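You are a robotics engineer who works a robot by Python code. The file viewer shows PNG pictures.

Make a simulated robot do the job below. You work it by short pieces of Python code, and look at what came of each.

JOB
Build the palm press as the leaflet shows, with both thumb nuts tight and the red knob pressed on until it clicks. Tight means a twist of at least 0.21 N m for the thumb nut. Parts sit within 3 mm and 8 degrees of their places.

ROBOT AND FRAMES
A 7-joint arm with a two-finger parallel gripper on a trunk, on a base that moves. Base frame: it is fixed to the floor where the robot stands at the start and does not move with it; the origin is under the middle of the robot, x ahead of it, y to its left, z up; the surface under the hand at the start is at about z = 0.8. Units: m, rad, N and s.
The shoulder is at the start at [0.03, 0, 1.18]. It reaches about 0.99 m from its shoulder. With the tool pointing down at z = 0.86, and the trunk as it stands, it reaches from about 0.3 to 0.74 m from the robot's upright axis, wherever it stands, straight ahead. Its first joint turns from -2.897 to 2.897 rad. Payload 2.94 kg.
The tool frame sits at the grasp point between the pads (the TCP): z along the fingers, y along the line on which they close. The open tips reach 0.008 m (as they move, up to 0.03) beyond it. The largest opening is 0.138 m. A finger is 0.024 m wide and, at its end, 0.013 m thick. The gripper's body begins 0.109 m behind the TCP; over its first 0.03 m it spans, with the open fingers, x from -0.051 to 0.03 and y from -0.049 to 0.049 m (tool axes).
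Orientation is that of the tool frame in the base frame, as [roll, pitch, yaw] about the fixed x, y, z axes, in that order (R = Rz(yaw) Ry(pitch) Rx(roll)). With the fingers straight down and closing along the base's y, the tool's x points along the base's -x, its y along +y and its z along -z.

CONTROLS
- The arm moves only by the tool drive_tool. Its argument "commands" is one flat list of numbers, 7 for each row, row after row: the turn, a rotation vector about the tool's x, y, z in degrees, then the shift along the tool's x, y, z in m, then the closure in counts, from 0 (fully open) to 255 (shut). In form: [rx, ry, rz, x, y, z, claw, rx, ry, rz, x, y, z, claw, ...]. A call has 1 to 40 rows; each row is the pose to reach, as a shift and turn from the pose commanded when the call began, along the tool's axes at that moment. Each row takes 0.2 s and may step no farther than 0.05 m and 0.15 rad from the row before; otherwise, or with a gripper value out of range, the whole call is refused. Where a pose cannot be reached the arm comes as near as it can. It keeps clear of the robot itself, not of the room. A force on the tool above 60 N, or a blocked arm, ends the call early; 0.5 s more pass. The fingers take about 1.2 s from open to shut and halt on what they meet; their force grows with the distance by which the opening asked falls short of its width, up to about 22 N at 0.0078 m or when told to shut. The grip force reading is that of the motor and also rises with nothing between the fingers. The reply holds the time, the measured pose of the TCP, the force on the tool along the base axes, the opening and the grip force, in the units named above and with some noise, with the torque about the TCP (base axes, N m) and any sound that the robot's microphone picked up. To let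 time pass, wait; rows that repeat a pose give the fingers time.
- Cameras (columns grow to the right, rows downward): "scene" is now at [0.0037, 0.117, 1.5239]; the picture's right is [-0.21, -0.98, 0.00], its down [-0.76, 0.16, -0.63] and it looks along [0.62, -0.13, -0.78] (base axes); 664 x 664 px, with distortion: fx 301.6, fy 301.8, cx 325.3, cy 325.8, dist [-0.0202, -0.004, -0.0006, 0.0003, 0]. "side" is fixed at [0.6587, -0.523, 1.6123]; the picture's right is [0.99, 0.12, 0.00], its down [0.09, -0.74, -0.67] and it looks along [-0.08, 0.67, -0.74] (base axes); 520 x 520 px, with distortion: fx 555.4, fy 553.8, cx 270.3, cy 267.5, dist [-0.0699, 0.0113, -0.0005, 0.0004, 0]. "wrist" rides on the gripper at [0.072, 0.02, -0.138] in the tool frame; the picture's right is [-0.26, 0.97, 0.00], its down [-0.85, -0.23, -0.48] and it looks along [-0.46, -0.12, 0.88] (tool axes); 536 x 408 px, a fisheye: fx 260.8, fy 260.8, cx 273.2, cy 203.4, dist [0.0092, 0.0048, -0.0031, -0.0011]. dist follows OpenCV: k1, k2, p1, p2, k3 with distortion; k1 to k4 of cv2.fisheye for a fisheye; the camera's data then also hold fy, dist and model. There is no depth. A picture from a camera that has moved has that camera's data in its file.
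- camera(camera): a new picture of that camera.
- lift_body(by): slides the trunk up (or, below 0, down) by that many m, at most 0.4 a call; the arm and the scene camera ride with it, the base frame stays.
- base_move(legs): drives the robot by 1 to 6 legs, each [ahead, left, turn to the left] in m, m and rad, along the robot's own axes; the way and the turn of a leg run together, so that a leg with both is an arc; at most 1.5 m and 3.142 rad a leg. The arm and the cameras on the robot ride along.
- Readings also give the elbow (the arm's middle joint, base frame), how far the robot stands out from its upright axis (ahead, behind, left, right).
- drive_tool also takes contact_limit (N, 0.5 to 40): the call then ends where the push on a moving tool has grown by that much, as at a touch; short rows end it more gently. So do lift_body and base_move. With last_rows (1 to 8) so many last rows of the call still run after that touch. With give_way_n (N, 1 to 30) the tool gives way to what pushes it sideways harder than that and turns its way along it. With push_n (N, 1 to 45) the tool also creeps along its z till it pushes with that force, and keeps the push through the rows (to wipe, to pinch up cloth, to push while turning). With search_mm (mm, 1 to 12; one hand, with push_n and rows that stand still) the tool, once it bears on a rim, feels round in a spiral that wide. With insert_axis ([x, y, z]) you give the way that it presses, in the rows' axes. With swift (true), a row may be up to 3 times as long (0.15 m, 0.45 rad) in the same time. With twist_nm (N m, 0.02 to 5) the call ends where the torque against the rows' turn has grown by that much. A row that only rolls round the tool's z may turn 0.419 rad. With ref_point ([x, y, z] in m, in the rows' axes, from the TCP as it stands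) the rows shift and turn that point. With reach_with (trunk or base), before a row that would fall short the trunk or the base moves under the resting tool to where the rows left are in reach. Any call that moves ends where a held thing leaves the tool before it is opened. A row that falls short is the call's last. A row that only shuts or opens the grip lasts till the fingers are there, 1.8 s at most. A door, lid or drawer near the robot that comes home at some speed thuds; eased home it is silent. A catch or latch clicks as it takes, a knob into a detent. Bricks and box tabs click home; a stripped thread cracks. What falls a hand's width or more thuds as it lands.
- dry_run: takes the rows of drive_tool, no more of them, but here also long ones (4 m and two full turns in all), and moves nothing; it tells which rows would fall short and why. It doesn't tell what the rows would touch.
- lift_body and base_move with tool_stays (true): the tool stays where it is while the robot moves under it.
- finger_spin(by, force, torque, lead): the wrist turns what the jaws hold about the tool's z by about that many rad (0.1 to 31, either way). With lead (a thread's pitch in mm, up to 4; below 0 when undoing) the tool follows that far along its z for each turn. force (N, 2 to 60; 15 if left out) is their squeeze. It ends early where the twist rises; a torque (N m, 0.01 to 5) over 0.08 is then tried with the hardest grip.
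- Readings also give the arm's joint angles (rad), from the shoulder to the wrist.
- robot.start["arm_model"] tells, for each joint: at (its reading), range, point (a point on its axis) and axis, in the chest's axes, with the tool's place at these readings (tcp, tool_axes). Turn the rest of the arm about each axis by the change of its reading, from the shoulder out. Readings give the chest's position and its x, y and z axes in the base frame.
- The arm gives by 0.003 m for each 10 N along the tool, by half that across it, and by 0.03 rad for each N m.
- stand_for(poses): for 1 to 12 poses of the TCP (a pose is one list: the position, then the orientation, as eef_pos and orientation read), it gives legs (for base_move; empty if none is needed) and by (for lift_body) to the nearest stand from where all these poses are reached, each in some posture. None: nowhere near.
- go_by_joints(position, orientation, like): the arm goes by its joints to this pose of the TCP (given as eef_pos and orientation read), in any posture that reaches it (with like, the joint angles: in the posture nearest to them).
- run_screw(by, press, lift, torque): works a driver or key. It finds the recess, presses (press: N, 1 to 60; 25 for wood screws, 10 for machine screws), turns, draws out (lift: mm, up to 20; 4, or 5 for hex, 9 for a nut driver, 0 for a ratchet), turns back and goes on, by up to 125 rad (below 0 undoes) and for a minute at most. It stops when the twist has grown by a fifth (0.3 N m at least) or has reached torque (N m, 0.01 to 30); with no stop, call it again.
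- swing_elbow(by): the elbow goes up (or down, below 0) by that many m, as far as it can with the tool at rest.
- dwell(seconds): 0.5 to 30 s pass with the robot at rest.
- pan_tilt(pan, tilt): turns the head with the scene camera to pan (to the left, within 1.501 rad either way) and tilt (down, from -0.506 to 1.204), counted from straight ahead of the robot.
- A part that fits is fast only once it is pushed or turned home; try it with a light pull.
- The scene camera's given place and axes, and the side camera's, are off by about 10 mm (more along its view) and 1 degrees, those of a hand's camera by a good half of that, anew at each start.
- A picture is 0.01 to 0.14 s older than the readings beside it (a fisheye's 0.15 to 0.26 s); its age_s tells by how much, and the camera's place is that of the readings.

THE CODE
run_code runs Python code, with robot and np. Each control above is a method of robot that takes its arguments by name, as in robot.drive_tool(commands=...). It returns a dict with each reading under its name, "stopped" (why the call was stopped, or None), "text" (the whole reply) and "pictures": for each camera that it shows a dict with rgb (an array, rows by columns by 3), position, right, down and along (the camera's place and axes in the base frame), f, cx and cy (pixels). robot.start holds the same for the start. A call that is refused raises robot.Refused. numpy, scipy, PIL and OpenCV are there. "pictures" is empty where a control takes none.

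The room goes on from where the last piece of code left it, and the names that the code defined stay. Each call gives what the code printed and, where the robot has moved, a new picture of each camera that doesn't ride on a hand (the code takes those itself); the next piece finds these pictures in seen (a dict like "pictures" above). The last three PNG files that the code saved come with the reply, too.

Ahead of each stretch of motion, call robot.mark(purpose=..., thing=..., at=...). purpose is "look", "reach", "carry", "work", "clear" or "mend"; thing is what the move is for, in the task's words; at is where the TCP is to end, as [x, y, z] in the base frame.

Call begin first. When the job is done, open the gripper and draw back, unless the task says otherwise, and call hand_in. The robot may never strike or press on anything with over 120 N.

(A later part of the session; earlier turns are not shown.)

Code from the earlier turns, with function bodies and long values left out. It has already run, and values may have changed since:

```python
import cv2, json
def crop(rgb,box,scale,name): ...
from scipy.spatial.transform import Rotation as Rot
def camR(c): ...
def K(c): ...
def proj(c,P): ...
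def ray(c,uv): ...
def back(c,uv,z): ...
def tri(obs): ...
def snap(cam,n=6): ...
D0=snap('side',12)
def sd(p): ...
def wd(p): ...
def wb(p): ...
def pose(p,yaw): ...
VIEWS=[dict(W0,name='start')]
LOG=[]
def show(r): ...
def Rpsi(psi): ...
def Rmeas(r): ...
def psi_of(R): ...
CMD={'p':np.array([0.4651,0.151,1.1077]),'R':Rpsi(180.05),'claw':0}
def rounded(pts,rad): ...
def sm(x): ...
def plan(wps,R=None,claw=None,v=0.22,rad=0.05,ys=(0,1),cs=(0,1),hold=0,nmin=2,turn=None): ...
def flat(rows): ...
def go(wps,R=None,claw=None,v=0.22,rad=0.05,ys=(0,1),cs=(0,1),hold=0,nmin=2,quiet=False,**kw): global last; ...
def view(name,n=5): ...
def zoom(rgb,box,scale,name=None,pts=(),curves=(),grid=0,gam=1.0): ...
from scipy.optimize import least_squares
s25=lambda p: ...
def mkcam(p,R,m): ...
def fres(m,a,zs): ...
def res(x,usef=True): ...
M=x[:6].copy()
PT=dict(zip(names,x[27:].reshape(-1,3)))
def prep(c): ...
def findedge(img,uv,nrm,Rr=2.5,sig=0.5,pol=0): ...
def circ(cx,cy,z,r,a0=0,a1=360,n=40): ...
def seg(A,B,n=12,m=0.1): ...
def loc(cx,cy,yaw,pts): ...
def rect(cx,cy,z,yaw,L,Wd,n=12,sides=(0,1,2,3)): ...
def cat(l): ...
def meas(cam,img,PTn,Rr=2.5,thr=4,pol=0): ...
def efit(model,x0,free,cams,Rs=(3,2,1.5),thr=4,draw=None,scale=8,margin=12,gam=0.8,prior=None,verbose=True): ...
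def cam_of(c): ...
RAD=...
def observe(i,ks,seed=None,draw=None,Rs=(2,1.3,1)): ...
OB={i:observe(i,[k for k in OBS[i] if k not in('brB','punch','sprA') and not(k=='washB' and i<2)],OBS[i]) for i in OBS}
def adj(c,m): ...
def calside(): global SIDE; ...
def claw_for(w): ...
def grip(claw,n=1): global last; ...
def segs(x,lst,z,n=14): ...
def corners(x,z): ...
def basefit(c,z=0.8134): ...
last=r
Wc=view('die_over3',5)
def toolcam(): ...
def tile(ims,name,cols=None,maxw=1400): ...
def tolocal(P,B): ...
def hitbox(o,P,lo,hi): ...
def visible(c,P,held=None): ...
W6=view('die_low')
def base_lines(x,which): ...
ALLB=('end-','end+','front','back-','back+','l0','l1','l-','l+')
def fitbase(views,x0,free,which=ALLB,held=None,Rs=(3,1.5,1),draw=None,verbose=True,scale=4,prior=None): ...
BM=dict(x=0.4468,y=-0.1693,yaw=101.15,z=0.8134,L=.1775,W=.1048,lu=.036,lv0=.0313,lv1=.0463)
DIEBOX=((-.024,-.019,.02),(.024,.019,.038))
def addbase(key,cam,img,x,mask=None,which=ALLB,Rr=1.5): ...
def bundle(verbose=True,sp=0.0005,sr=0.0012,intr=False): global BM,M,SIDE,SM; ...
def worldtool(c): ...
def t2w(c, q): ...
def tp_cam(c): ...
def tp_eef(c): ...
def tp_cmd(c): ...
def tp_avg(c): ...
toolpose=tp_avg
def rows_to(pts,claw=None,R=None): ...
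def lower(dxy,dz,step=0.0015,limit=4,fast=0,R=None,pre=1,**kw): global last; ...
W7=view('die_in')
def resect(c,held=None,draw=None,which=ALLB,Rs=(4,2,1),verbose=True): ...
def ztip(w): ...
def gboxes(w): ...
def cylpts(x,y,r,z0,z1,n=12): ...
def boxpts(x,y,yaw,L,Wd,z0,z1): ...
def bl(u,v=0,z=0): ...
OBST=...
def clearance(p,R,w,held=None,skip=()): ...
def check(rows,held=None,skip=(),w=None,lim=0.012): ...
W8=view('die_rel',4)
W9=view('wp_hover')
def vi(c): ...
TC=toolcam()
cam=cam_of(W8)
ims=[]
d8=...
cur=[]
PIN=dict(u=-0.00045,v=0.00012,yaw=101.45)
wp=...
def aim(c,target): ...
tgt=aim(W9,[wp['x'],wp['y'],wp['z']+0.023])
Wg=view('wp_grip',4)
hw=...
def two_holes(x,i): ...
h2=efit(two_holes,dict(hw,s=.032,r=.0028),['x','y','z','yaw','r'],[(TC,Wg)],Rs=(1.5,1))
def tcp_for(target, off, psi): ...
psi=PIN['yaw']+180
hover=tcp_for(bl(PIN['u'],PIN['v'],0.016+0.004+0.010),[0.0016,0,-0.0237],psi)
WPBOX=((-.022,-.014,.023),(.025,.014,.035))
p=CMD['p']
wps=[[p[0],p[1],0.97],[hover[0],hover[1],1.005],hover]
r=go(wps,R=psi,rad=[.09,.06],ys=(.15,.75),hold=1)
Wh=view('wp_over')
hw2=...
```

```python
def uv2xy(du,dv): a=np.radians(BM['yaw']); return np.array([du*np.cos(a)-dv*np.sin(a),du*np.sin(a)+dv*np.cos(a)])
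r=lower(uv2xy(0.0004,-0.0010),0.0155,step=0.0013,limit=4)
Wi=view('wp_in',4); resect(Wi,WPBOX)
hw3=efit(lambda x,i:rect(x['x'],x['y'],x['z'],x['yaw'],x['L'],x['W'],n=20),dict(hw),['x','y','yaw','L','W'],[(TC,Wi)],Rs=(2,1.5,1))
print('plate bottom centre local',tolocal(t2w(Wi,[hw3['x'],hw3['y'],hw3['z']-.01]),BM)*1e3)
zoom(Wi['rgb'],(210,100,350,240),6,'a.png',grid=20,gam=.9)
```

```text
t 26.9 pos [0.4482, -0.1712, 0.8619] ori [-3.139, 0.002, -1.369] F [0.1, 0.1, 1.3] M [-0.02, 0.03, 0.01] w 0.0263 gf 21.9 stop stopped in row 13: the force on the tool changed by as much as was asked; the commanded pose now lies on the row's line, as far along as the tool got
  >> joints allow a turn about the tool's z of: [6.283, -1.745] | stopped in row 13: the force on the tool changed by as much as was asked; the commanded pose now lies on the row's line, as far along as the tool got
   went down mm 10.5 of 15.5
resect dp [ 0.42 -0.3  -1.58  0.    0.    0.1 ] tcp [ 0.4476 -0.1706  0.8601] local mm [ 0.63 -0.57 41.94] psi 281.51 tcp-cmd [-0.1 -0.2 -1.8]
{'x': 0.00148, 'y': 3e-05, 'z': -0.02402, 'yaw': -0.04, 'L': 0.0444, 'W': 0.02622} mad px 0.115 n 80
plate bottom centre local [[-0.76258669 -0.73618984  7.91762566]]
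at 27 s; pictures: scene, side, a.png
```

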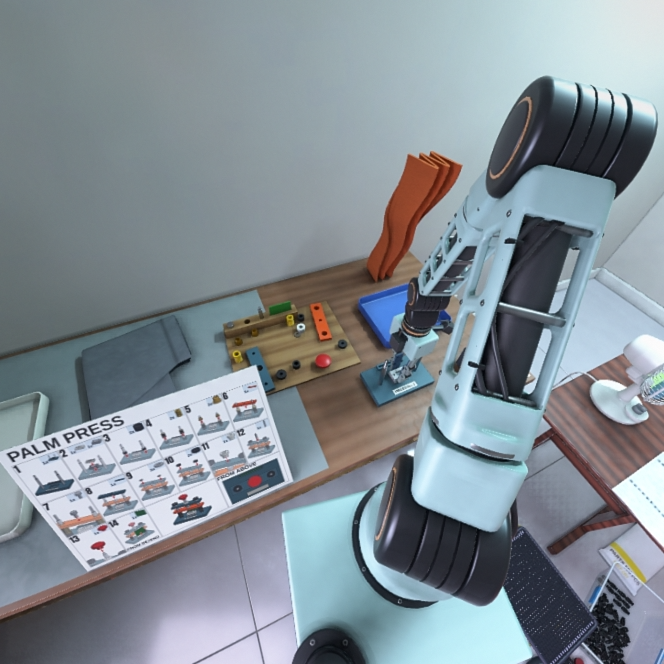

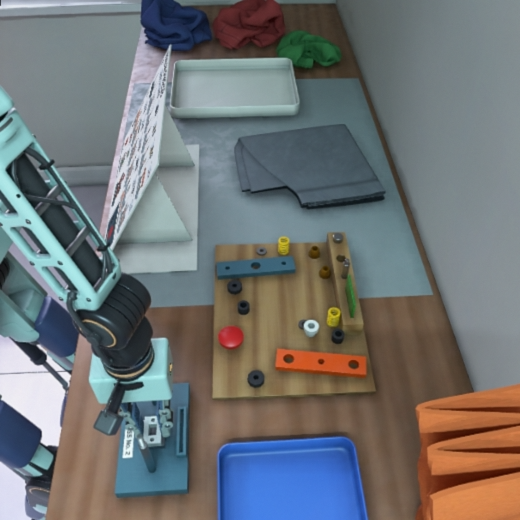

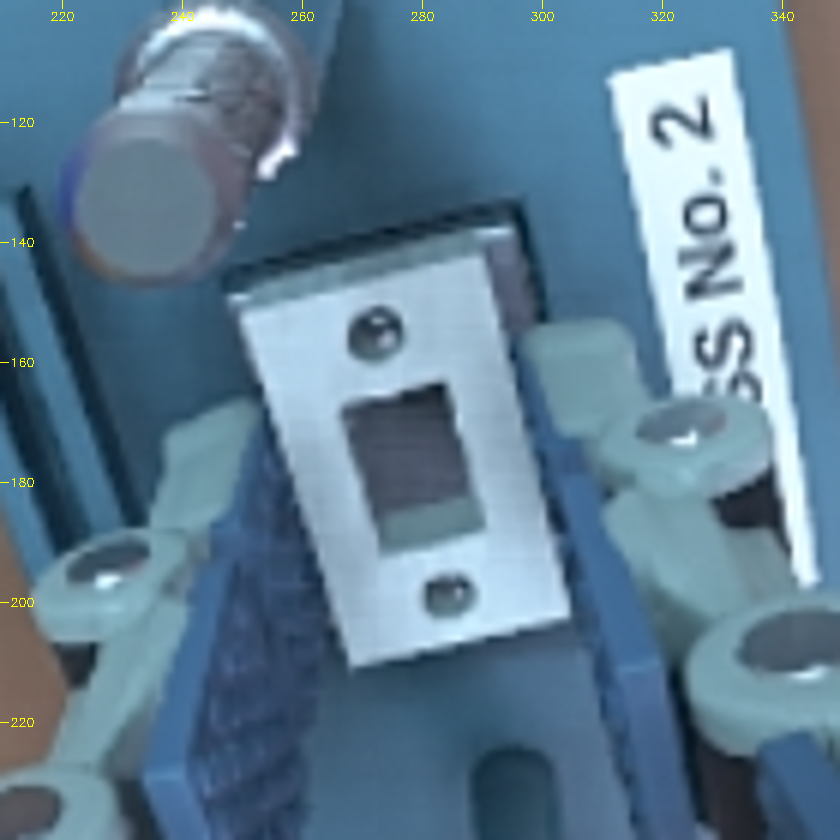

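```python
CMD['p']=np.array([0.4477,-0.1704,0.8598])
resect(W7,DIEBOX,verbose=False)
ims=[]
vs=[Wc,W6,W7,W8,Wh,Wi]
p=bl(-.055)
pz=tri([(cam_of(Wc),(261.3,96.8)),(cam_of(Wi),(234,133.5)),(cam_of(W7),(222.3,149.5))]); print(pz,tolocal(pz[0],BM))
pt2=efit(lambda x,i:circ(x['x'],x['y'],x['z'],x['r']),dict(x=pz[0][0],y=pz[0][1],z=pz[0][2],r=.003),['x','y','z','r'],[(cam_of(c),c) for c in vs],Rs=(2,1.5,1),thr=2,draw=ims,scale=5,margin=25)
print(tolocal([pt2['x'],pt2['y'],pt2['z']],BM)*1e3)
print('post1',tolocal(back(cam_of(Wc),(299.3,236.3),pt2['z']),BM)*1e3, 'side',tolocal(back(SIDE,[sd((180,598)),sd((160,885))],pt2['z']),BM)*1e3)
tile(ims,'a.png',3)
cam=cam_of(W6); cur=[]
for u in(-.055,.055):
    for z,r_ in((0,.006),(.088,.006),(.088,.004),(pt2['z']-BM['z'],.004)): q=bl(u,0,z); cur.append(proj(cam,circ(*q,r_,0,358)[0]))
zoom(W6['rgb'],(190,70,350,370),4,'b.png',curves=cur,grid=20,gam=.8)
```

```text
(array([ 0.45733741, -0.22564412,  0.9320731 ]), [2.7228906124210625e-05, 0.0001062858794567239, 9.779215652922185e-05]) [[-0.05530138  0.00039672  0.11387646]]
{'x': 0.45752, 'y': -0.22525, 'z': 0.93105, 'r': 0.00293} mad px 0.206 n 226
[[-54.94957363   0.14724595 112.85467422]]
post1 [[ 54.73003116   0.04559485 112.85467422]] side [[ 55.10095492   0.15344391 112.85467422]
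 [-55.52832234  -0.44852094 112.85467422]]
at 27 s; pictures: a.png, b.png
```

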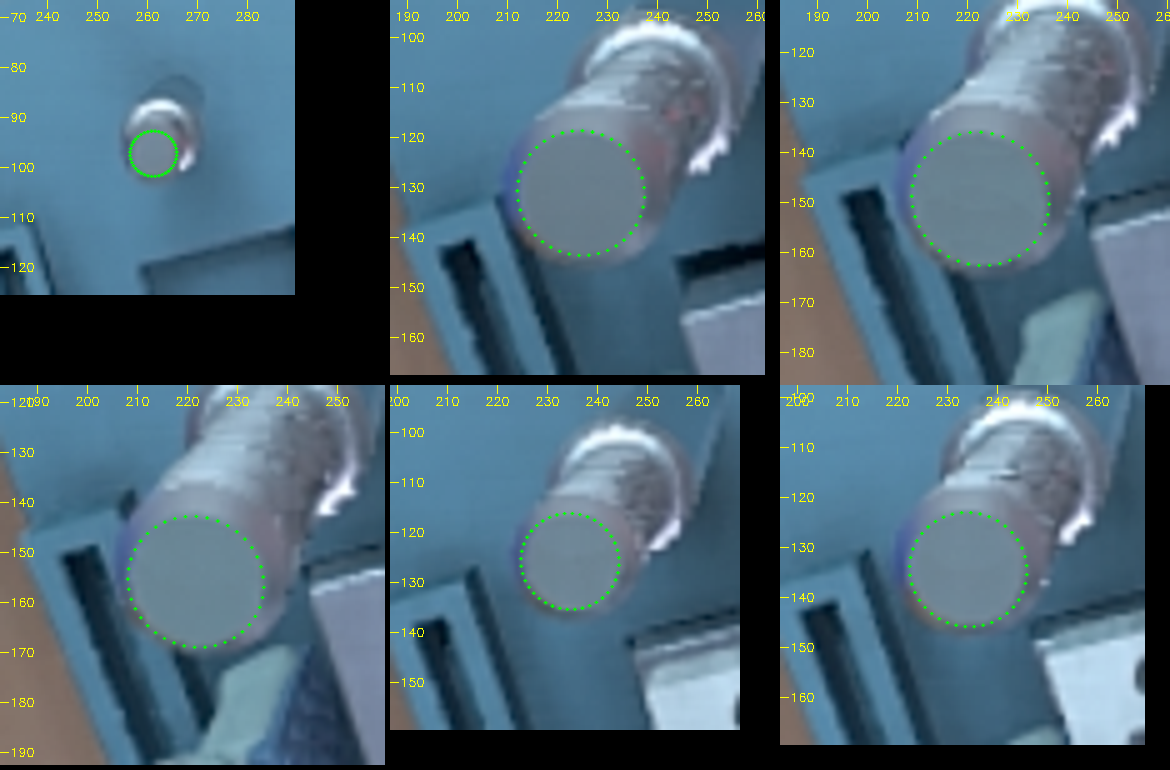

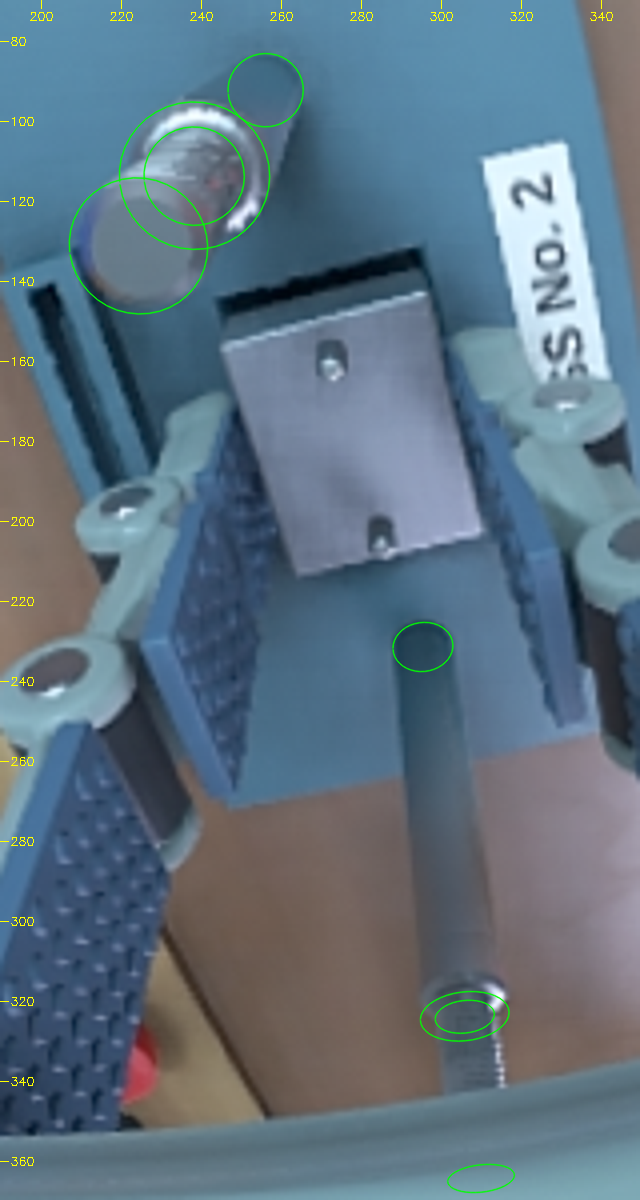

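```python
ZP=0.9312; POST={1:bl(.0549,.0001)[:2],2:bl(-.0550,.0001)[:2]}
V1,V2,V3=VIEWS[1],VIEWS[2],VIEWS[3]
s2=lambda p:(p[0]/2-.5,p[1]/2-.5)
s7=lambda p:(205+p[0]/7-.5,225+p[1]/7-.5)
s4=lambda p:(150+p[0]/4-.5,60+p[1]/4-.5)
c1,c2,c3,c9=cam_of(V1),cam_of(V2),cam_of(V3),cam_of(W9)
T={'sprA':[(c2,s25((1006,473))),(c9,s2((669,631))),(SIDE,s7((552,106))),(c1,s25((883,453)))],
'sprB':[(c9,s2((300,459))),(SIDE,s7((903,611))),(c1,s25((690,621))),(c3,s4((118,692)))],
'brA':[(SIDE,s7((769,164))),(c1,s25((884,518))),(c9,s2((556,638)))],
'brB':[(SIDE,s7((843,302))),(c2,s25((768,567))),(c3,s4((718,822))),(c9,s2((476,596)))],
'punch':[(SIDE,s7((930,83))),(c2,s25((875,686))),(c1,s25((918,577)))],
'rod':[(SIDE,s7((992,246))),(c2,s25((668,703))),(c1,s25((808,652)))],
'rodbase':[(SIDE,s7((975,358))),(c2,s25((667,622)))],
'g+':[(SIDE,s7((1008,347))),(c2,s25((597,665))),(c9,s2((320,626))),(c1,s25((771,662)))],
'g-':[(SIDE,s7((1054,575))),(c9,s2((199,521))),(c1,s25((689,684)))],
'r1':[(SIDE,s7((860,53))),(c2,s25((928,657))),(c1,s25((939,561)))],
'r2':[(SIDE,s7((981,51))),(c2,s25((893,710))),(c1,s25((942,580)))],
'r3':[(SIDE,s7((1108,692))),(c9,s2((197,460))),(c2,s25((404,578)))],
'r4':[(SIDE,s7((966,698))),(c9,s2((232,425))),(c2,s25((412,508)))],
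'knob':[(SIDE,s7((182,782))),(c9,s2((640,86))),(c1,s25((531,439)))]}
for k,o in T.items():
    p,e=tri(o); PT[k]=p; print(k,np.round(p,4),np.round(np.array(e)*1e3,1))
def ortho(cam,img,z,xr=(.48,.80),yr=(-.09,.31),res=.0004):
    xs=np.arange(*xr,res); ys=np.arange(yr[1],yr[0],-res); X,Y=np.meshgrid(xs,ys)
    m=proj(cam,np.c_[X.ravel(),Y.ravel(),np.full(X.size,z)]).astype(np.float32)
    return cv2.remap(img['rgb'],m[:,0].reshape(X.shape),m[:,1].reshape(X.shape),cv2.INTER_CUBIC)
tile([zoom(W9['rgb'],(90,140,230,260),7,grid=20,gam=.7),zoom(W9['rgb'],(210,260,360,340),6.5,grid=20,gam=.7)],'a.png',1,maxw=1500)
```

```text
sprA [0.6039 0.2546 0.8352] [1.7 1.4 0.9 0.4]
sprB [0.71   0.0862 0.8362] [0.7 0.1 1.  1.1]
brA [0.6673 0.2524 0.8204] [2.  1.  1.7]
brB [0.6904 0.1997 0.8233] [1.7 0.3 0.3 1.7]
punch [0.7103 0.2683 0.845 ] [0.6 0.9 0.4]
rod [0.7253 0.1723 0.8835] [0.5 0.8 0.4]
rodbase [0.7255 0.171  0.8394] [0.6 0.6]
g+ [0.7309 0.1444 0.8752] [0.2 1.6 1.4 2.6]
g- [0.7442 0.0773 0.8709] [1.8 2.  0.3]
r1 [0.6913 0.2824 0.8448] [2.8 5.1 7.7]
r2 [0.7241 0.2908 0.8386] [0.7 1.1 0.7]
r3 [0.7614 0.0651 0.8387] [0.3 0.4 0.4]
r4 [0.7264 0.0587 0.8401] [0.5 0.8 0.5]
knob [0.5357 0.018  0.8262] [0.6 0.4 0.7]
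at 27 s; pictures: a.png
```

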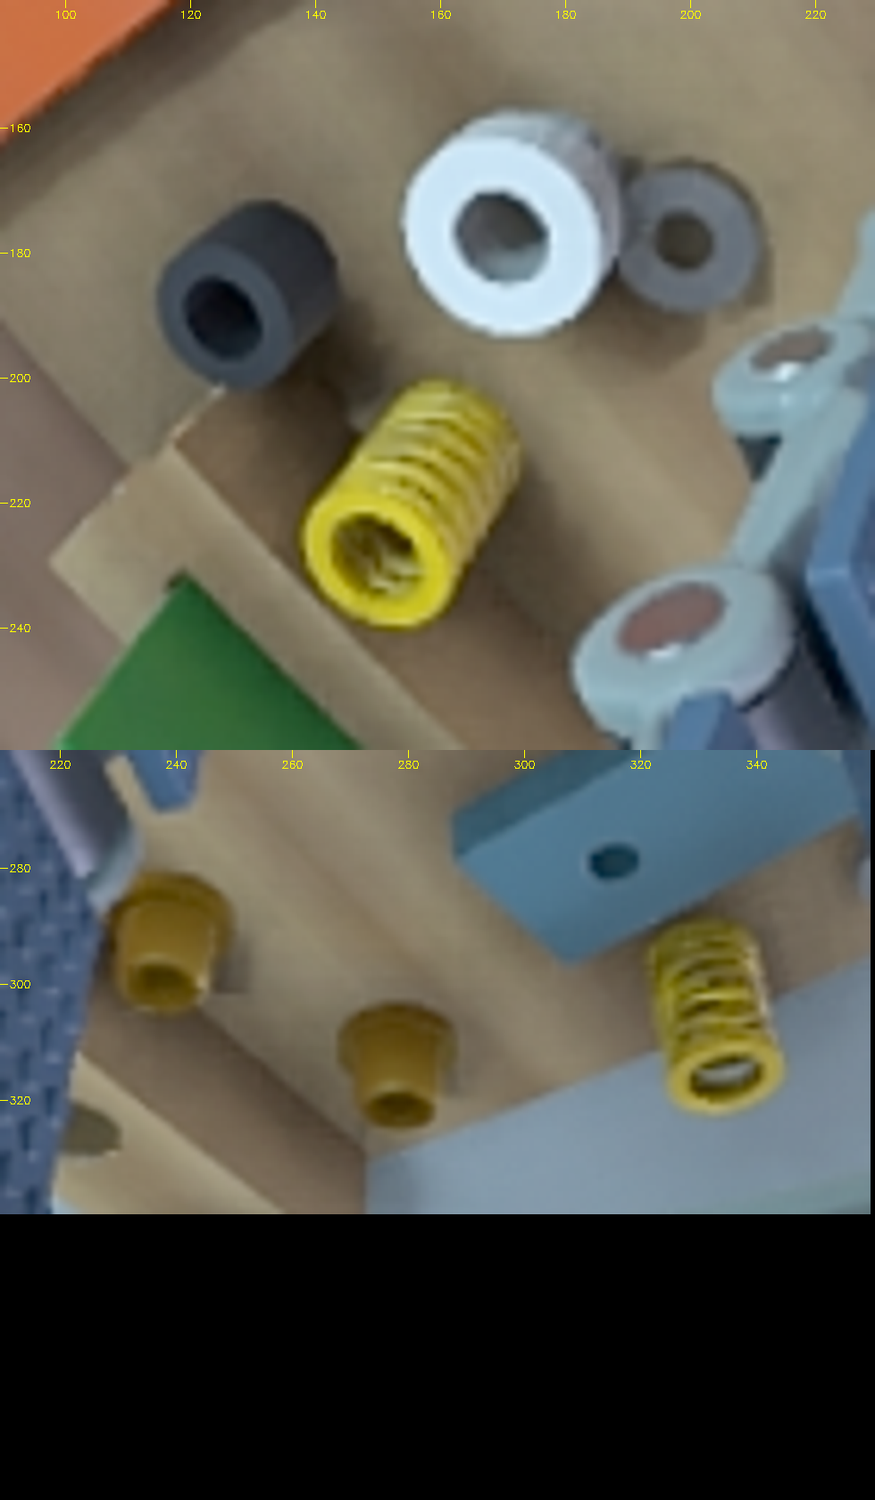

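```python
def ring(x,i,keys=('r','ro')): return cat([circ(x['x'],x['y'],x['z'],x[k],n=36) for k in keys])
def fitring(name,r,ro,views,free=('x','y','z','r','ro'),z=None,draw=None,Rs=(1.5,1.2,1),xy=None,verbose=True,scale=5):
    p=PT[name] if xy is None else xy; cams=[(SIDE,D0) if c=='side' else (cam_of(c),c) for c in views]
    x0=dict(x=p[0],y=p[1],z=z or p[2],r=r,ro=ro)
    masks=[np.ones(72,bool) if c=='side' else visible(c,ring(x0,0)[0]) for c in views]
    def model(x,i): P,T_=ring(x,i); return P[masks[i]],T_[masks[i]]
    if verbose: print(name,end=' ')
    return efit(model,x0,list(free),cams,Rs=Rs,draw=draw,scale=scale,margin=5,verbose=verbose)
ims=[]; G={}
G['spB']=fitring('spB',.0063,.011,[V2,W9,'side'],draw=ims)
G['spA']=fitring('spA',.0063,.011,[V2,W9,'side'],draw=ims)
G['sprB']=fitring('sprB',.007,.011,[V1,W9,'side'],draw=ims)
G['sprA']=fitring('sprA',.007,.011,[V2,W9,'side'],draw=ims)
G['white']=fitring('white',.0061,.013,[V2,V3,W9],draw=ims)
G['washB']=fitring('washB',.0043,.01,[V2,V3,W9],draw=ims)
G['nutA']=fitring('nutA',.0043,.0145,[V1,V2,W9],draw=ims)
G['brB']=fitring('brB',.0062,.008,[V2,V3,W9],draw=ims)
tile(ims,'a.png',6)
rk=efit(lambda x,i:rect(x['x'],x['y'],x['z'],x['yaw'],x['L'],x['W'],n=24,sides=[(1,0),(1,2),(0,1,2,3),(0,1,3)][i]),dict(x=.725,y=.174,z=.8385,yaw=99.5,L=.228,W=.035),['x','y','z','yaw','L','W'],[(c2,V2),(c9,W9),(SIDE,D0),(c1,V1)],Rs=(3,2,1),draw='b.png',scale=4)
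print(loc(rk['x'],rk['y'],rk['yaw'],[(-rk['L']/2,rk['W']/2,0),(-rk['L']/2,-rk['W']/2,0)]))
```

```text
spB {'x': 0.72038, 'y': 0.05059, 'z': 0.82241, 'r': 0.00613, 'ro': 0.01096} mad px 0.104 n 212
spA {'x': 0.54658, 'y': 0.09356, 'z': 0.82166, 'r': 0.00614, 'ro': 0.01089} mad px 0.133 n 182
sprB {'x': 0.71073, 'y': 0.08651, 'z': 0.8362, 'r': 0.00679, 'ro': 0.01098} mad px 0.157 n 211
sprA {'x': 0.6312, 'y': -0.18576, 'z': 1.27791, 'r': 0.00284, 'ro': 0.00488} mad px 0.157 n 72
Traceback (most recent call last):
  File "code37", line 14, in <module>
    G['sprA']=fitring('sprA',.007,.011,[V2,W9,'side'],draw=ims)
              ~~~~~~~^^^^^^^^^^^^^^^^^^^^^^^^^^^^^^^^^^^^^^^^^^
  File "code37", line 9, in fitring
    return efit(model,x0,list(free),cams,Rs=Rs,draw=draw,scale=scale,margin=5,verbose=verbose)
  File "code10", line 50, in efit
    uv=proj(c,model(x,i)[0]); lo=np.maximum(uv.min(0)-margin,0); hi=uv.max(0)+margin
                                            ~~~~~~^^^
ValueError: zero-size array to reduction operation minimum which has no identity
at 27 s; pictures: none, as the robot has not moved
```

```python
def fitring(name,r,ro,views,free=('x','y','z','r','ro'),z=None,draw=None,Rs=(1.5,1.2,1),xy=None,verbose=True,scale=5,mask=False):
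    p=PT[name] if xy is None else xy; cams=[(SIDE,D0) if isinstance(c,str) else (cam_of(c),c) for c in views]
    x0=dict(x=p[0],y=p[1],z=z or p[2],r=r,ro=ro)
    masks=[np.ones(72,bool) if isinstance(c,str) or not mask else visible(c,ring(x0,0)[0]) for c in views]
    def model(x,i): P,T_=ring(x,i); return P[masks[i]],T_[masks[i]]
    if verbose: print(name,end=' ')
    return efit(model,x0,list(free),cams,Rs=Rs,draw=draw,scale=scale,margin=5,verbose=verbose)
ims=ims[:9]
G['sprA']=fitring('sprA',.007,.011,[V2,W9,'side'],draw=ims)
G['white']=fitring('white',.0061,.013,[V2,V3,W9],draw=ims)
G['washB']=fitring('washB',.0043,.01,[V2,V3,W9],draw=ims)
G['nutA']=fitring('nutA',.0043,.0145,[V1,V2,W9],draw=ims)
G['brB']=fitring('brB',.0062,.008,[V2,V3,W9],draw=ims)
tile(ims,'a.png',6)
ims=[]
rk=efit(lambda x,i:rect(x['x'],x['y'],x['z'],x['yaw'],x['L'],x['W'],n=24,sides=[(1,0),(1,2),(0,1,2,3),(0,1,3)][i]),dict(x=.725,y=.174,z=.8385,yaw=99.5,L=.228,W=.035),['x','y','z','yaw','L','W'],[(c2,V2),(c9,W9),(SIDE,D0),(c1,V1)],Rs=(3,2,1),draw=ims,scale=3)
tile(ims,'b.png',2)
print(loc(rk['x'],rk['y'],rk['yaw'],[(-rk['L']/2,rk['W']/2,0),(-rk['L']/2,-rk['W']/2,0)]))
```

```text
sprA {'x': 0.60451, 'y': 0.25446, 'z': 0.83569, 'r': 0.00699, 'ro': 0.01081} mad px 0.131 n 202
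white {'x': 0.67237, 'y': 0.05849, 'z': 0.82732, 'r': 0.00618, 'ro': 0.01304} mad px 0.08 n 216
washB {'x': 0.65925, 'y': 0.07314, 'z': 0.81046, 'r': 0.00418, 'ro': 0.00996} mad px 0.109 n 211
nutA {'x': 0.52312, 'y': 0.13907, 'z': 0.82024, 'r': 0.00438, 'ro': 0.01381} mad px 0.198 n 211
brB {'x': 0.69099, 'y': 0.20101, 'z': 0.82332, 'r': 0.00593, 'ro': 0.00824} mad px 0.182 n 190
{'x': 0.72586, 'y': 0.175, 'z': 0.83859, 'yaw': 99.39, 'L': 0.23039, 'W': 0.03623} mad px 0.098 n 238
[[0.72679192 0.05839601 0.        ]
 [0.76253445 0.0643086  0.        ]]
at 27 s; pictures: a.png, b.png
```

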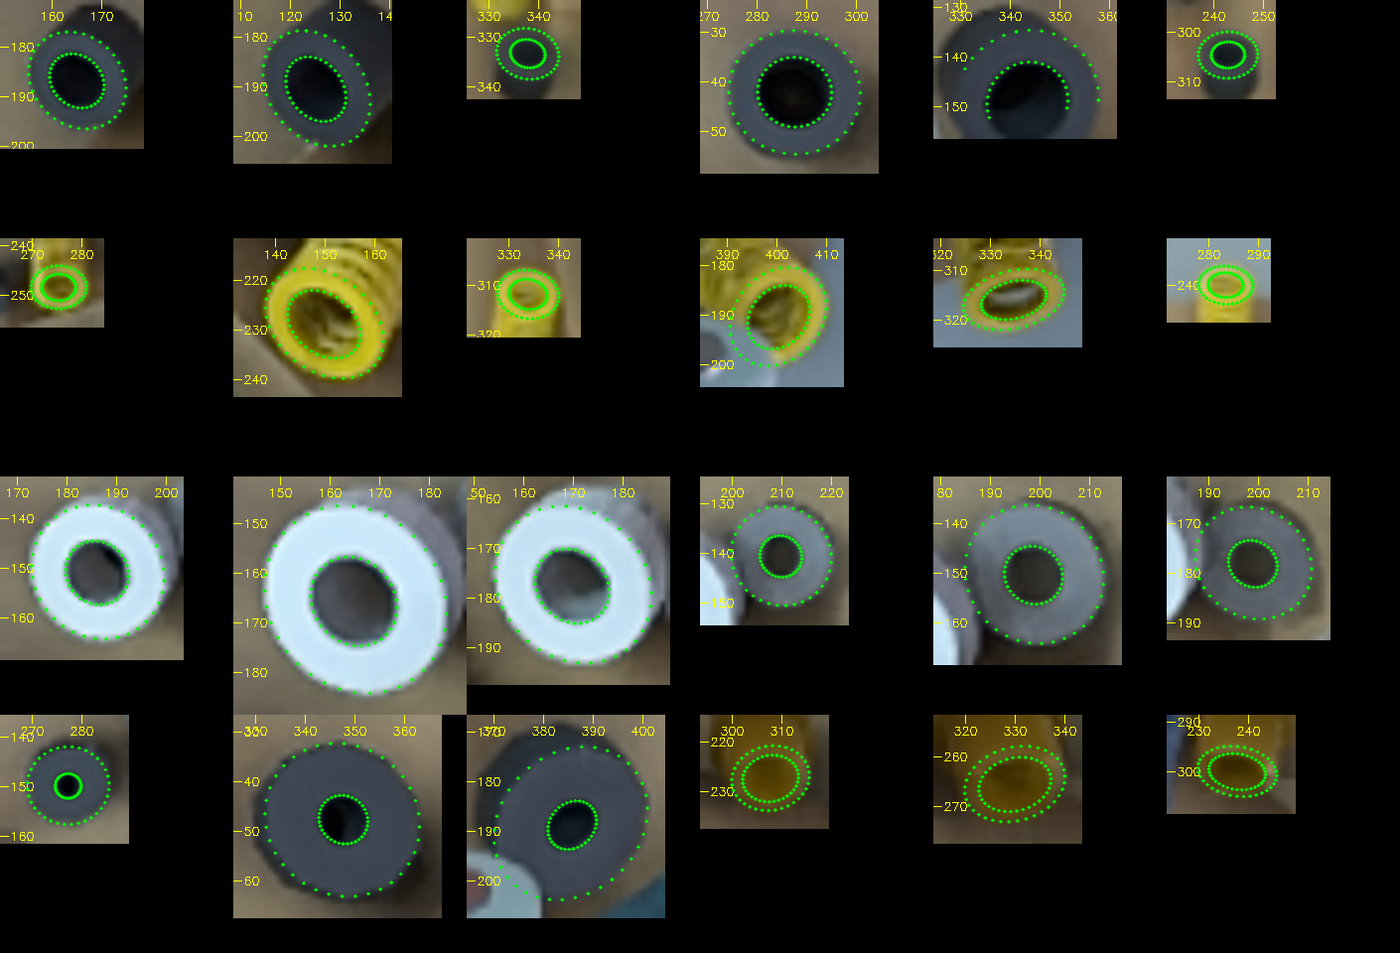

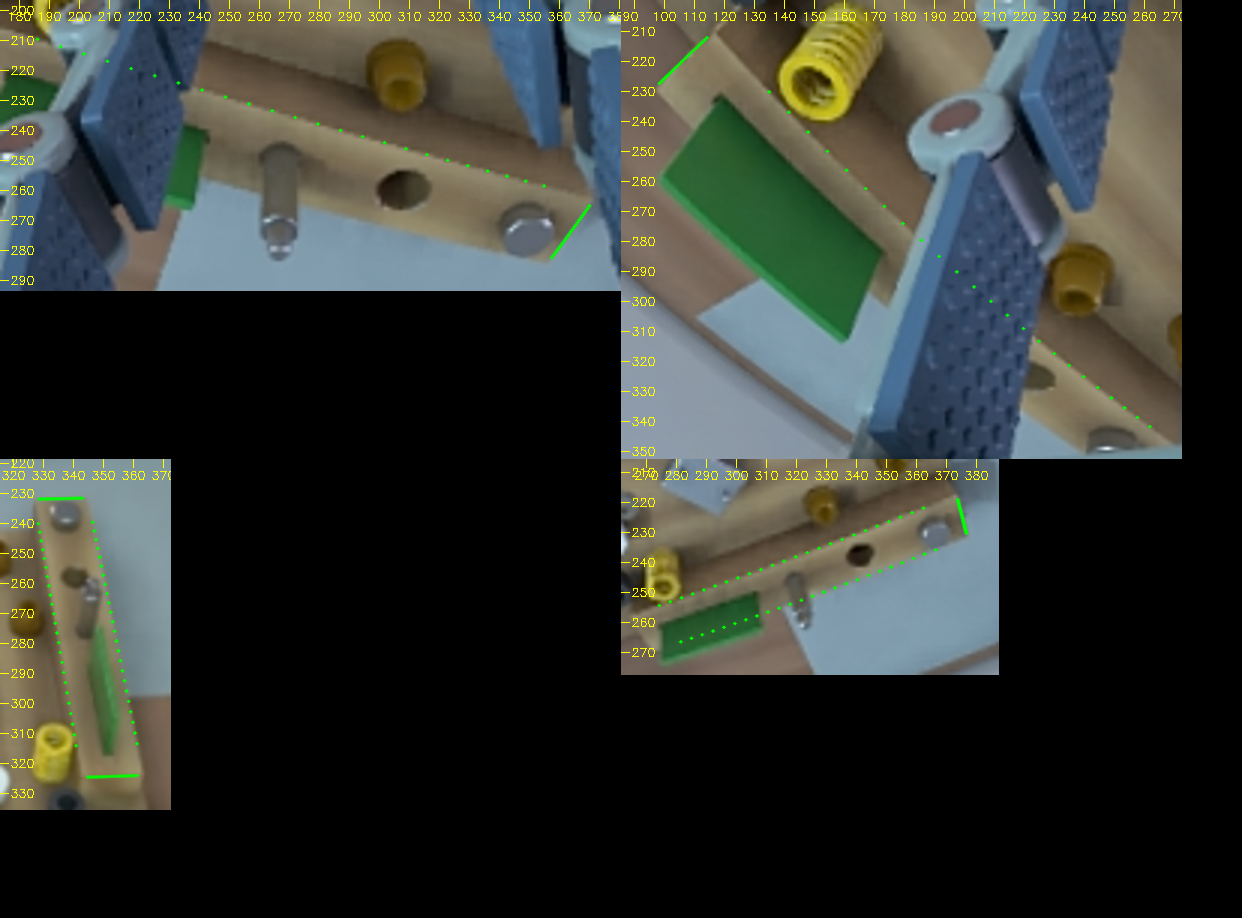

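```python
for k in('sprA','sprB','brB'): PT[k]=np.array([G[k]['x'],G[k]['y'],G[k]['z']])
PT['brA'][2]=PT['brB'][2]; PT['brA']=back(SIDE,s7((769,164)),PT['brB'][2])[0]
ZBD=0.8063
def setob(k,r,top=None): OBST[k]=cylpts(PT[k][0],PT[k][1],r,ZBD,top or PT[k][2],n=20)
for k,r_ in dict(spA=.011,spB=.011,sprA=.011,sprB=.011,nutA=.0145,nutB=.0145,washA=.01,washB=.01,knob=.021).items(): setob(k,r_)
OBST['knob']=cylpts(.5357,.018,.021,ZBD,.833,n=20)
for k in('brA','brB'): OBST[k]=np.vstack([cylpts(*PT[k][:2],.011,ZBD,ZBD+.003,n=20),cylpts(*PT[k][:2],.0083,ZBD,PT[k][2],n=20)])
OBST['white']=np.vstack([cylpts(*PT['white'][:2],.009,ZBD,.823,n=20),cylpts(*PT['white'][:2],.013,.822,.8273,n=24)])
OBST['rack']=np.vstack([boxpts(rk['x'],rk['y'],rk['yaw'],rk['L'],rk['W'],ZBD,rk['z'])])
OBST['guard']=boxpts(.7376,.111,99.4,.07,.004,.839,.873); OBST['rod']=cylpts(.7254,.172,.006,.839,.884); OBST['punch']=cylpts(.7103,.268,.0105,.839,.847)
OBST['die']=boxpts(*bl(0)[:2],BM['yaw'],.044,.034,.818,.8365)
INPLACE={'or1','or2','or3','bl1','bl2','bl3','nutA','nutB','spA','spB','white','washA','washB','hole'}
def resect_board(c,held=None,skip=(),draw=None,verbose=True):
    c.pop('dp',None); i=vi(c); p,R=toolpose(c)
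    for Rs in((3.5,2,1.3),(1.3,1)):
        cam=cam_of(c); ks=[]
        for k in INPLACE:
            if k in skip: continue
            P=circ(*PT[k],RAD[k]+.001,n=12)[0]; d=PT[k]-cam['position']; uv=proj(cam,PT[k])[0]
            if visible(c,P,held).all() and np.degrees(np.arccos(d@cam['along']/np.linalg.norm(d)))<56 and 14<uv[1]<394 and -d[2]/np.linalg.norm(d)>.5: ks.append(k)
        o=observe(i,ks,Rs=Rs,draw=draw if len(Rs)==2 else None); P=np.array([PT[k] for k in ks]); uv=np.array([o[k] for k in ks])
        f=lambda d:np.r_[(proj(mkcam(p+d[:3],Rot.from_rotvec(d[3:]).as_matrix()@R,M),P)-uv).ravel()/.15,d[:3]/.0012,d[3:]/.0012]
        s=least_squares(f,np.zeros(6),x_scale=.001,loss='cauchy',f_scale=2); c['dp']=s.x
    e=np.linalg.norm(s.fun[:-6].reshape(-1,2),axis=1)*.15; c['obs']={k:o[k] for k,e_ in zip(ks,e) if e_<.5}
    if verbose: print('board resect dp',np.round(s.x*1e3,1),'tcp',np.round(p+s.x[:3],4),'tcp-cmd',np.round((p+s.x[:3]-c['cmd']['p'])*1e3,1),dict(zip(ks,np.round(e,2).tolist())))
    return p+s.x[:3]
def travel(tgt,psi,claw,z0,z1,held=None,skip=(),rad=(.07,.09),ys=(.2,.85),cs=(.25,.8),dry=False,w=None,hold=1,lim=.012,via=None,v=.22):
    p=CMD['p']; wps=[[p[0],p[1],z0]]+([] if via is None else list(via))+[[tgt[0],tgt[1],z1],list(tgt)]
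    rad=list(rad) if via is None else [rad[0]]+[.06]*len(via)+[rad[1]]
    rows=plan(wps,R=psi,claw=claw,rad=rad,ys=ys,cs=cs,v=v)[0]; b=check(rows,held=held,skip=skip,w=w,lim=lim)
    if dry: return b
    assert min(d for d,t in b.values())>0.001,'path too close'
    return go(wps,R=psi,claw=claw,rad=rad,ys=ys,cs=cs,hold=hold,v=v)
robot.mark(purpose='clear',thing='white plate',at=list(CMD['p']))
r=grip(claw_for(0.034))
robot.mark(purpose='reach',thing='black spacer',at=[PT['spA'][0],PT['spA'][1],0.842])
r=travel([PT['spA'][0],PT['spA'][1],0.868],281.2,claw_for(.034),1.0,0.97,skip=('die',))
Wh=view('spA_hover',4); resect_board(Wh)
g=fitring('spA',.00614,.0109,[Wh],free=('x','y'),z=.822)
crop(Wh['rgb'],(0,0,536,408),1.6,'a.png')
```

```text
t 27.6 pos [0.4482, -0.1712, 0.8619] ori [-3.139, 0.002, -1.369] F [-0.7, -0.8, 0.0] M [0.01, -0.03, -0.01] w 0.0336 gf 0.0 stop None
  >> mean force: [0.0, 0.1, 0.17] | joints allow a turn about the tool's z of: [6.283, -1.745]
near: {'slot': (np.float64(6.5), 0.0)} rows 14
t 30.8 pos [0.5454, 0.0941, 0.8677] ori [3.141, 0.0, -1.372] F [0.6, -0.1, 0.8] M [-0.04, 0.0, 0.0] w 0.0336 gf 0.2 stop None
  >> joints allow a turn about the tool's z of: [5.411, -2.269]
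   n 15 meas-cmd mm [-1.2  0.6 -0.3] rot mrad [-0.1  0.6  3.3]
board resect dp [ 0.3 -0.2  0.4 -0.9 -0.1  0.6] tcp [0.5456 0.0933 0.8683] tcp-cmd [-1.1 -0.2  0.3] {'or2': 0.09, 'spB': 0.01, 'white': 0.05, 'or1': 0.03, 'bl2': 0.08, 'hole': 0.08, 'spA': 0.15, 'washB': 0.2}
spA {'x': 0.54659, 'y': 0.09347, 'z': 0.822, 'r': 0.00614, 'ro': 0.0109} mad px 0.086 n 65
at 31 s; pictures: scene, side, a.png
```

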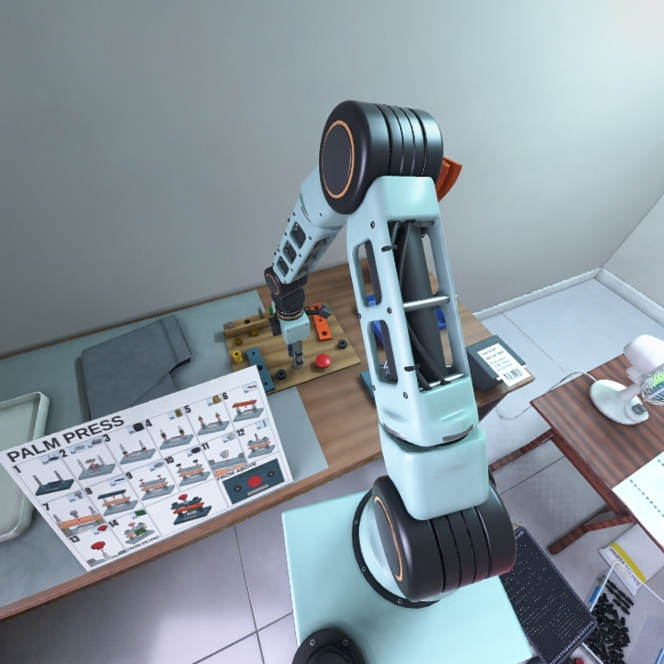

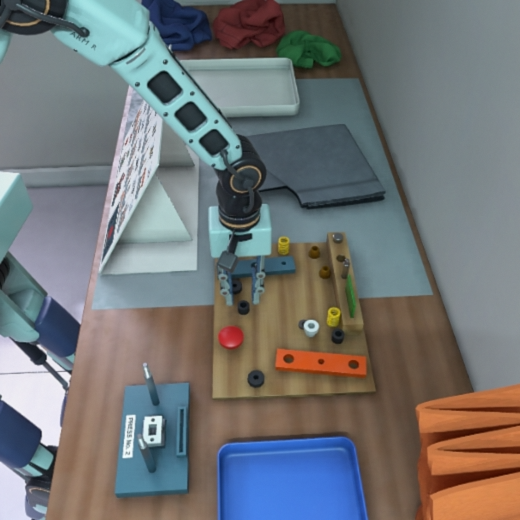

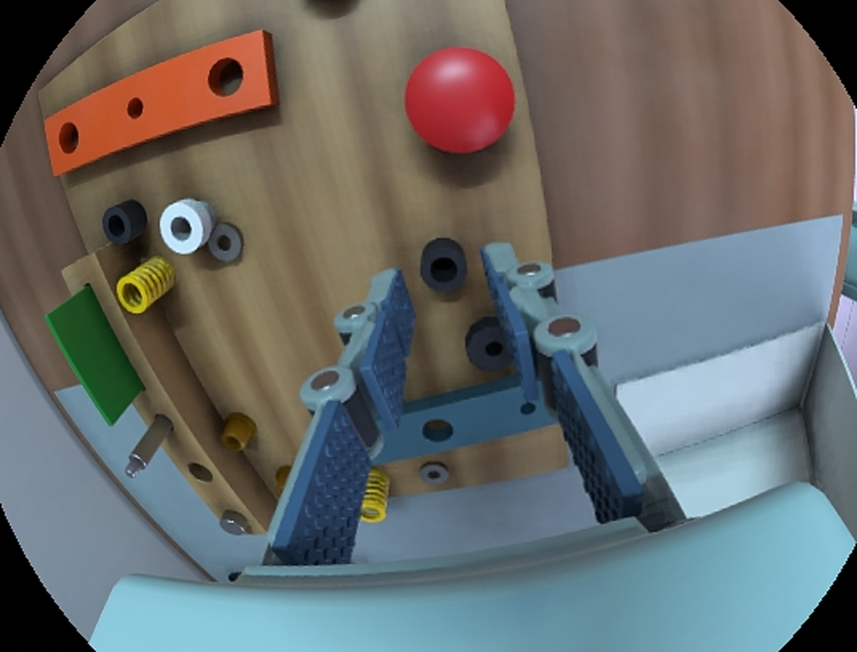

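```python
def w2t(c,P):
    p,R=worldtool(c); return ((np.array(P)-p)@R)*[1,-1,-1]
def held_box(off,r,h): return ((off[0]-r-.001,-off[1]-r-.001,-off[2]-.001),(off[0]+r+.001,-off[1]+r+.001,-off[2]+h))
def inhand(c,off,r,ro,free=('x','y'),draw=None,Rs=(2.5,1.5,1),arcs=None,verbose=True):
    # inner rim all round, outer rim only away from the pads
    def model(x,i):
        l=[circ(x['x'],x['y'],x['z'],x['r'],n=36)]
        if ro: l+=[circ(x['x'],x['y'],x['z'],x['ro'],a0,a1,n=16) for a0,a1 in (arcs or((125,235),(-50,50)))]
        return cat(l)
    x=efit(model,dict(x=off[0],y=off[1],z=off[2],r=r,ro=ro or 0),list(free),[(TC,c)],Rs=Rs,draw=draw,scale=9,margin=10,verbose=verbose,thr=3)
    return np.array([x['x'],x['y'],x['z']])
def grip_ring(name,r,ro,h,wr,claw=255,draw=None):
    r_=grip(claw); c=view(name+'_grip',4)
    assert wr[0]<r_['grip_width']<wr[1],'unexpected width'
    INPLACE.discard(name); OBST.pop(name,None)
    off=np.array([0,0,PT[name][2]-CMD['p'][2]]); resect_board(c,held=held_box(off,ro,h))
    off=w2t(c,PT[name]); print('expected in hand',np.round(off*1e3,2)); off[1]=0
    off=inhand(c,off,r,ro,draw=draw)
    return off
def over_post(k,off,h,psi,zb,ro,z0=0.97,z1=1.01,**kw):
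    tgt=tcp_for([*POST[k],zb+h],off,psi)
    r=travel(tgt,psi,CMD['claw'],z0,z1,held=held_box(off,ro,h),skip=('post%d'%k,)+tuple(kw.pop('skip',())),rad=kw.pop('rad',(.08,.03)),w=last['grip_width'],**kw)
    return r
def offset_post(c,k,off,h,r,ro,draw=None,arcs=None):
    resect(c,held_box(off,ro,h)); o2=inhand(c,off,r,ro,draw=draw,Rs=(1.5,1),arcs=arcs)
    b=t2w(c,o2-[0,0,h])[0]; d=POST[k]-b[:2]
    print('bottom z',round(b[2],4),'local z mm',round((b[2]-BM['z'])*1e3,1),'needs xy mm',np.round(d*1e3,2)); return d,b[2],o2
tgt=aim(Wh,[g['x'],g['y'],0.8417])
r=go([tgt],claw=claw_for(.031),v=0.08)
ims=[]
off=grip_ring('spA',.00614,.0109,.016,(.018,.025),draw=ims)
robot.mark(purpose='carry',thing='black spacer',at=[*POST[2],0.854])
r=over_post(2,off,.016,281.0,ZP+.005,.011,z1=1.03)
Wp=view('spA_over',4); d,zb,off=offset_post(Wp,2,off,.016,.00614,.0109,draw=ims)
tile(ims+[zoom(Wp['rgb'],(180,60,400,330),2.5)],'a.png')
```

```text
t 31.8 pos [0.5471, 0.0931, 0.8413] ori [-3.141, 0.0, -1.38] F [0.4, -0.7, -0.8] M [0.01, 0.01, 0.01] w 0.0309 gf 0.1 stop None
  >> joints allow a turn about the tool's z of: [5.411, -2.269]
   n 2 meas-cmd mm [-0.6 -0.6 -0.1] rot mrad [ 0.1 -0.6 -4.7]
t 32.6 pos [0.5472, 0.0932, 0.8411] ori [-3.141, -0.002, -1.38] F [0.3, -0.6, 0.3] M [0.0, 0.02, 0.02] w 0.0222 gf 22.3 stop None
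  >> mean force: [-0.02, -0.25, 0.1] | joints allow a turn about the tool's z of: [5.411, -2.269]
board resect dp [ 0.  -0.2 -0.1 -0.6  0.   0.5] tcp [0.5472 0.0936 0.8417] tcp-cmd [-0.5 -0.1  0.3] {'or2': 0.08, 'spB': 0.02, 'white': 0.07, 'or1': 0.09, 'washB': 0.22}
expected in hand [ -0.06  -0.57 -19.65]
{'x': 2e-05, 'y': -1e-05, 'z': -0.01965, 'r': 0.00614, 'ro': 0.0109} mad px 0.091 n 59
near: {} rows 15
t 36.1 pos [0.4572, -0.224, 0.9719] ori [3.14, -0.002, -1.38] F [0.0, -0.2, 0.3] M [-0.03, -0.04, -0.01] w 0.0222 gf 22.3 stop None
  >> joints allow a turn about the tool's z of: [6.283, -1.571]
   n 16 meas-cmd mm [-0.4  1.3  0. ] rot mrad [-2.3  1.2 -1.2]
resect dp [ 0.07  0.51 -0.53  0.    0.   -0.07] tcp [ 0.4568 -0.2235  0.9711] local mm [-53.14   0.54 152.91] psi 280.94 tcp-cmd [-0.8  1.7 -0.7]
{'x': 4e-05, 'y': -2e-05, 'z': -0.01965, 'r': 0.00614, 'ro': 0.0109} mad px 0.124 n 58
bottom z 0.9355 local z mm 117.3 needs xy mm [ 0.78 -1.63]
at 36 s; pictures: scene, side, a.png
```

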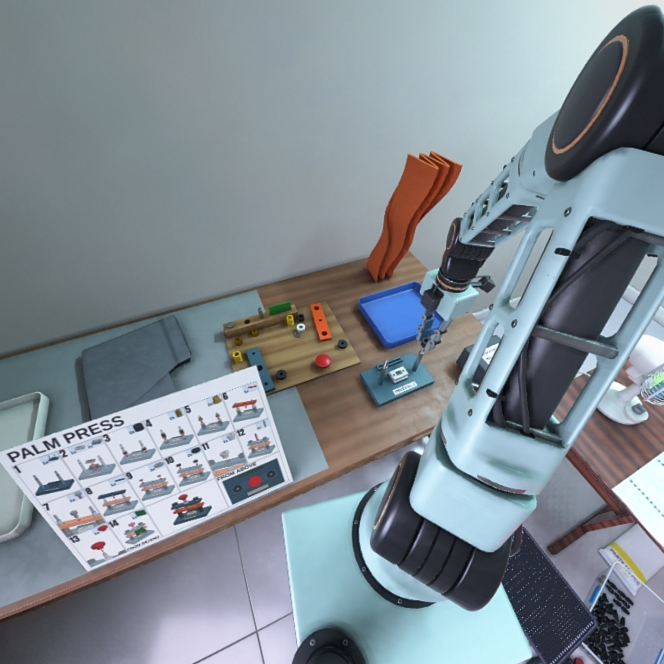

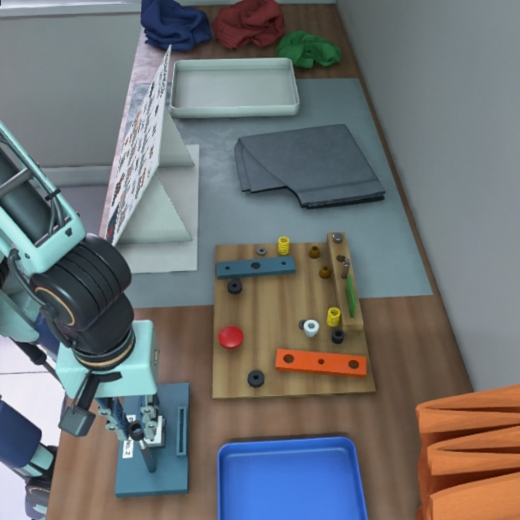

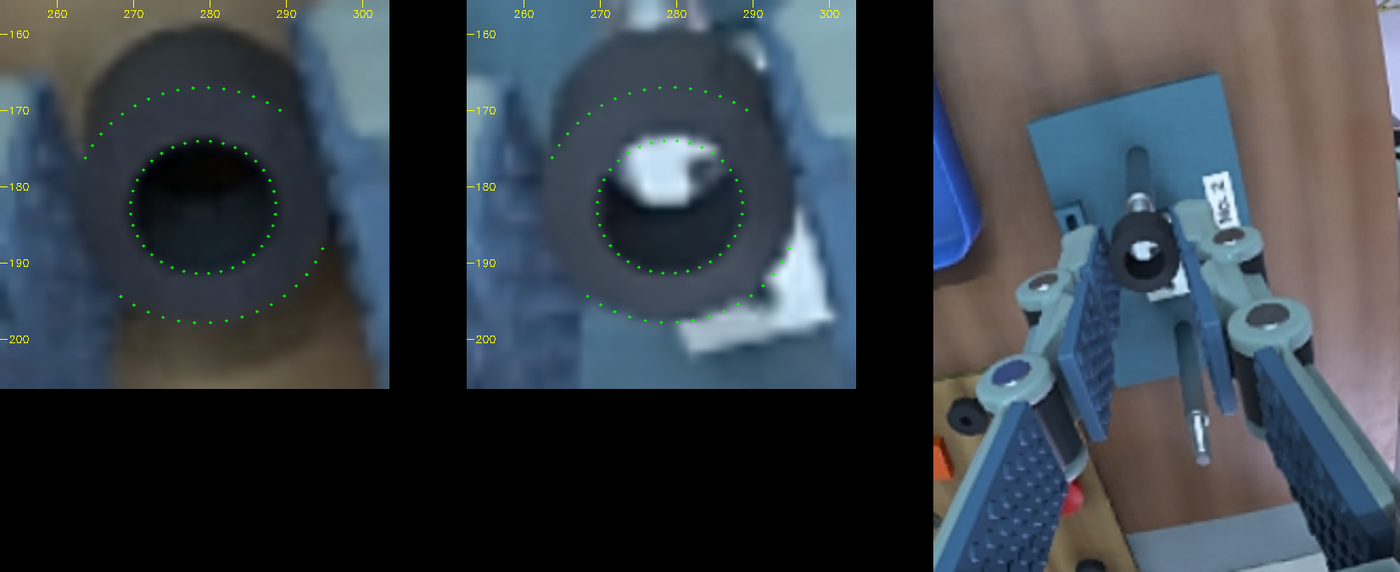

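```python
def slide(dxy,zfrom,zto,slow=(),limit=6,sstep=0.0017,fstep=0.005,pre=1,**kw):
    """zfrom,zto: heights of the held thing's bottom; slow: (hi,lo) bands of those heights"""
    global last
    p0=CMD['p']+[dxy[0],dxy[1],0]; pts=[p0]*pre; z=zfrom
    while z>zto+1e-6:
        st=fstep
        for hi,lo in slow:
            if lo<z<=hi+1e-6: st=sstep
            elif z>hi: st=min(st,max(z-hi,sstep))
        z=max(zto,z-st); pts.append(p0-[0,0,zfrom-z])
    assert len(pts)<=40,len(pts)
    z0=last['eef_pos'][2]; zc=CMD['p'][2]
    r=robot.drive_tool(commands=flat(rows_to(pts)),contact_limit=limit,**kw); last=r
    if r['stopped'] is None: CMD['p']=pts[-1]
    else: CMD['p']=np.array([p0[0],p0[1],r['eef_pos'][2]])
    show(r); print('   went down mm',round((z0-r['eef_pos'][2])*1e3,1),'of',round((zfrom-zto)*1e3,1),'rows',len(pts)); return r
def show(r):
    LOG.append({k:v for k,v in r.items() if k!='pictures'})
    print('t',r['time_s'],'pos',r['eef_pos'],'ori',r['orientation'],'F',r['wrist_force'],'M',r['moment'],'w',r['grip_width'],'gf',r['finger_force'],'stop',(r['stopped'] or 'None').split('; the commanded')[0])
    extra=[l for l in r['text'].split('\n') if l.split(':')[0] not in ('time_s','eef_pos','orientation','wrist_force','moment','grip_width','finger_force','joint angles','elbow','trunk travel left (down, up)','robot x, y, heading','stands out','chest position','chest axes','head pan, tilt',"joints allow a turn about the tool's z of") and l!=r['stopped']]
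    if extra: print('  >>',' | '.join(extra))
ZB=BM['z']
r=slide(d*0.85,zb,ZB-.002,slow=((ZB+.090,ZB+.082),(ZB+.004,ZB-.01)))
Wi=view('spA_in',4); ims=[]; d,zb,off=offset_post(Wi,2,off,.016,.00614,.0109,draw=ims)
tile(ims+[zoom(Wi['rgb'],(180,60,400,330),2.5)],'a.png')
```

```text
t 42.7 pos [0.4572, -0.2251, 0.8538] ori [-3.141, 0.002, -1.38] F [0.1, 2.8, 2.3] M [0.08, 0.0, -0.01] w 0.0222 gf 21.6 stop None
   went down mm 118.1 of 119.3 rows 32
resect dp [ 0.91  0.26 -0.65  0.    0.   -0.61] tcp [ 0.4577 -0.2252  0.8532] local mm [-54.93  -0.09  35.03] psi 280.91 tcp-cmd [-0.5  1.5  0.6]
{'x': 0.00017, 'y': -4e-05, 'z': -0.01965, 'r': 0.00614, 'ro': 0.0109} mad px 0.089 n 29
bottom z 0.8176 local z mm -0.6 needs xy mm [-0.23  0.03]
at 43 s; pictures: scene, side, a.png
```

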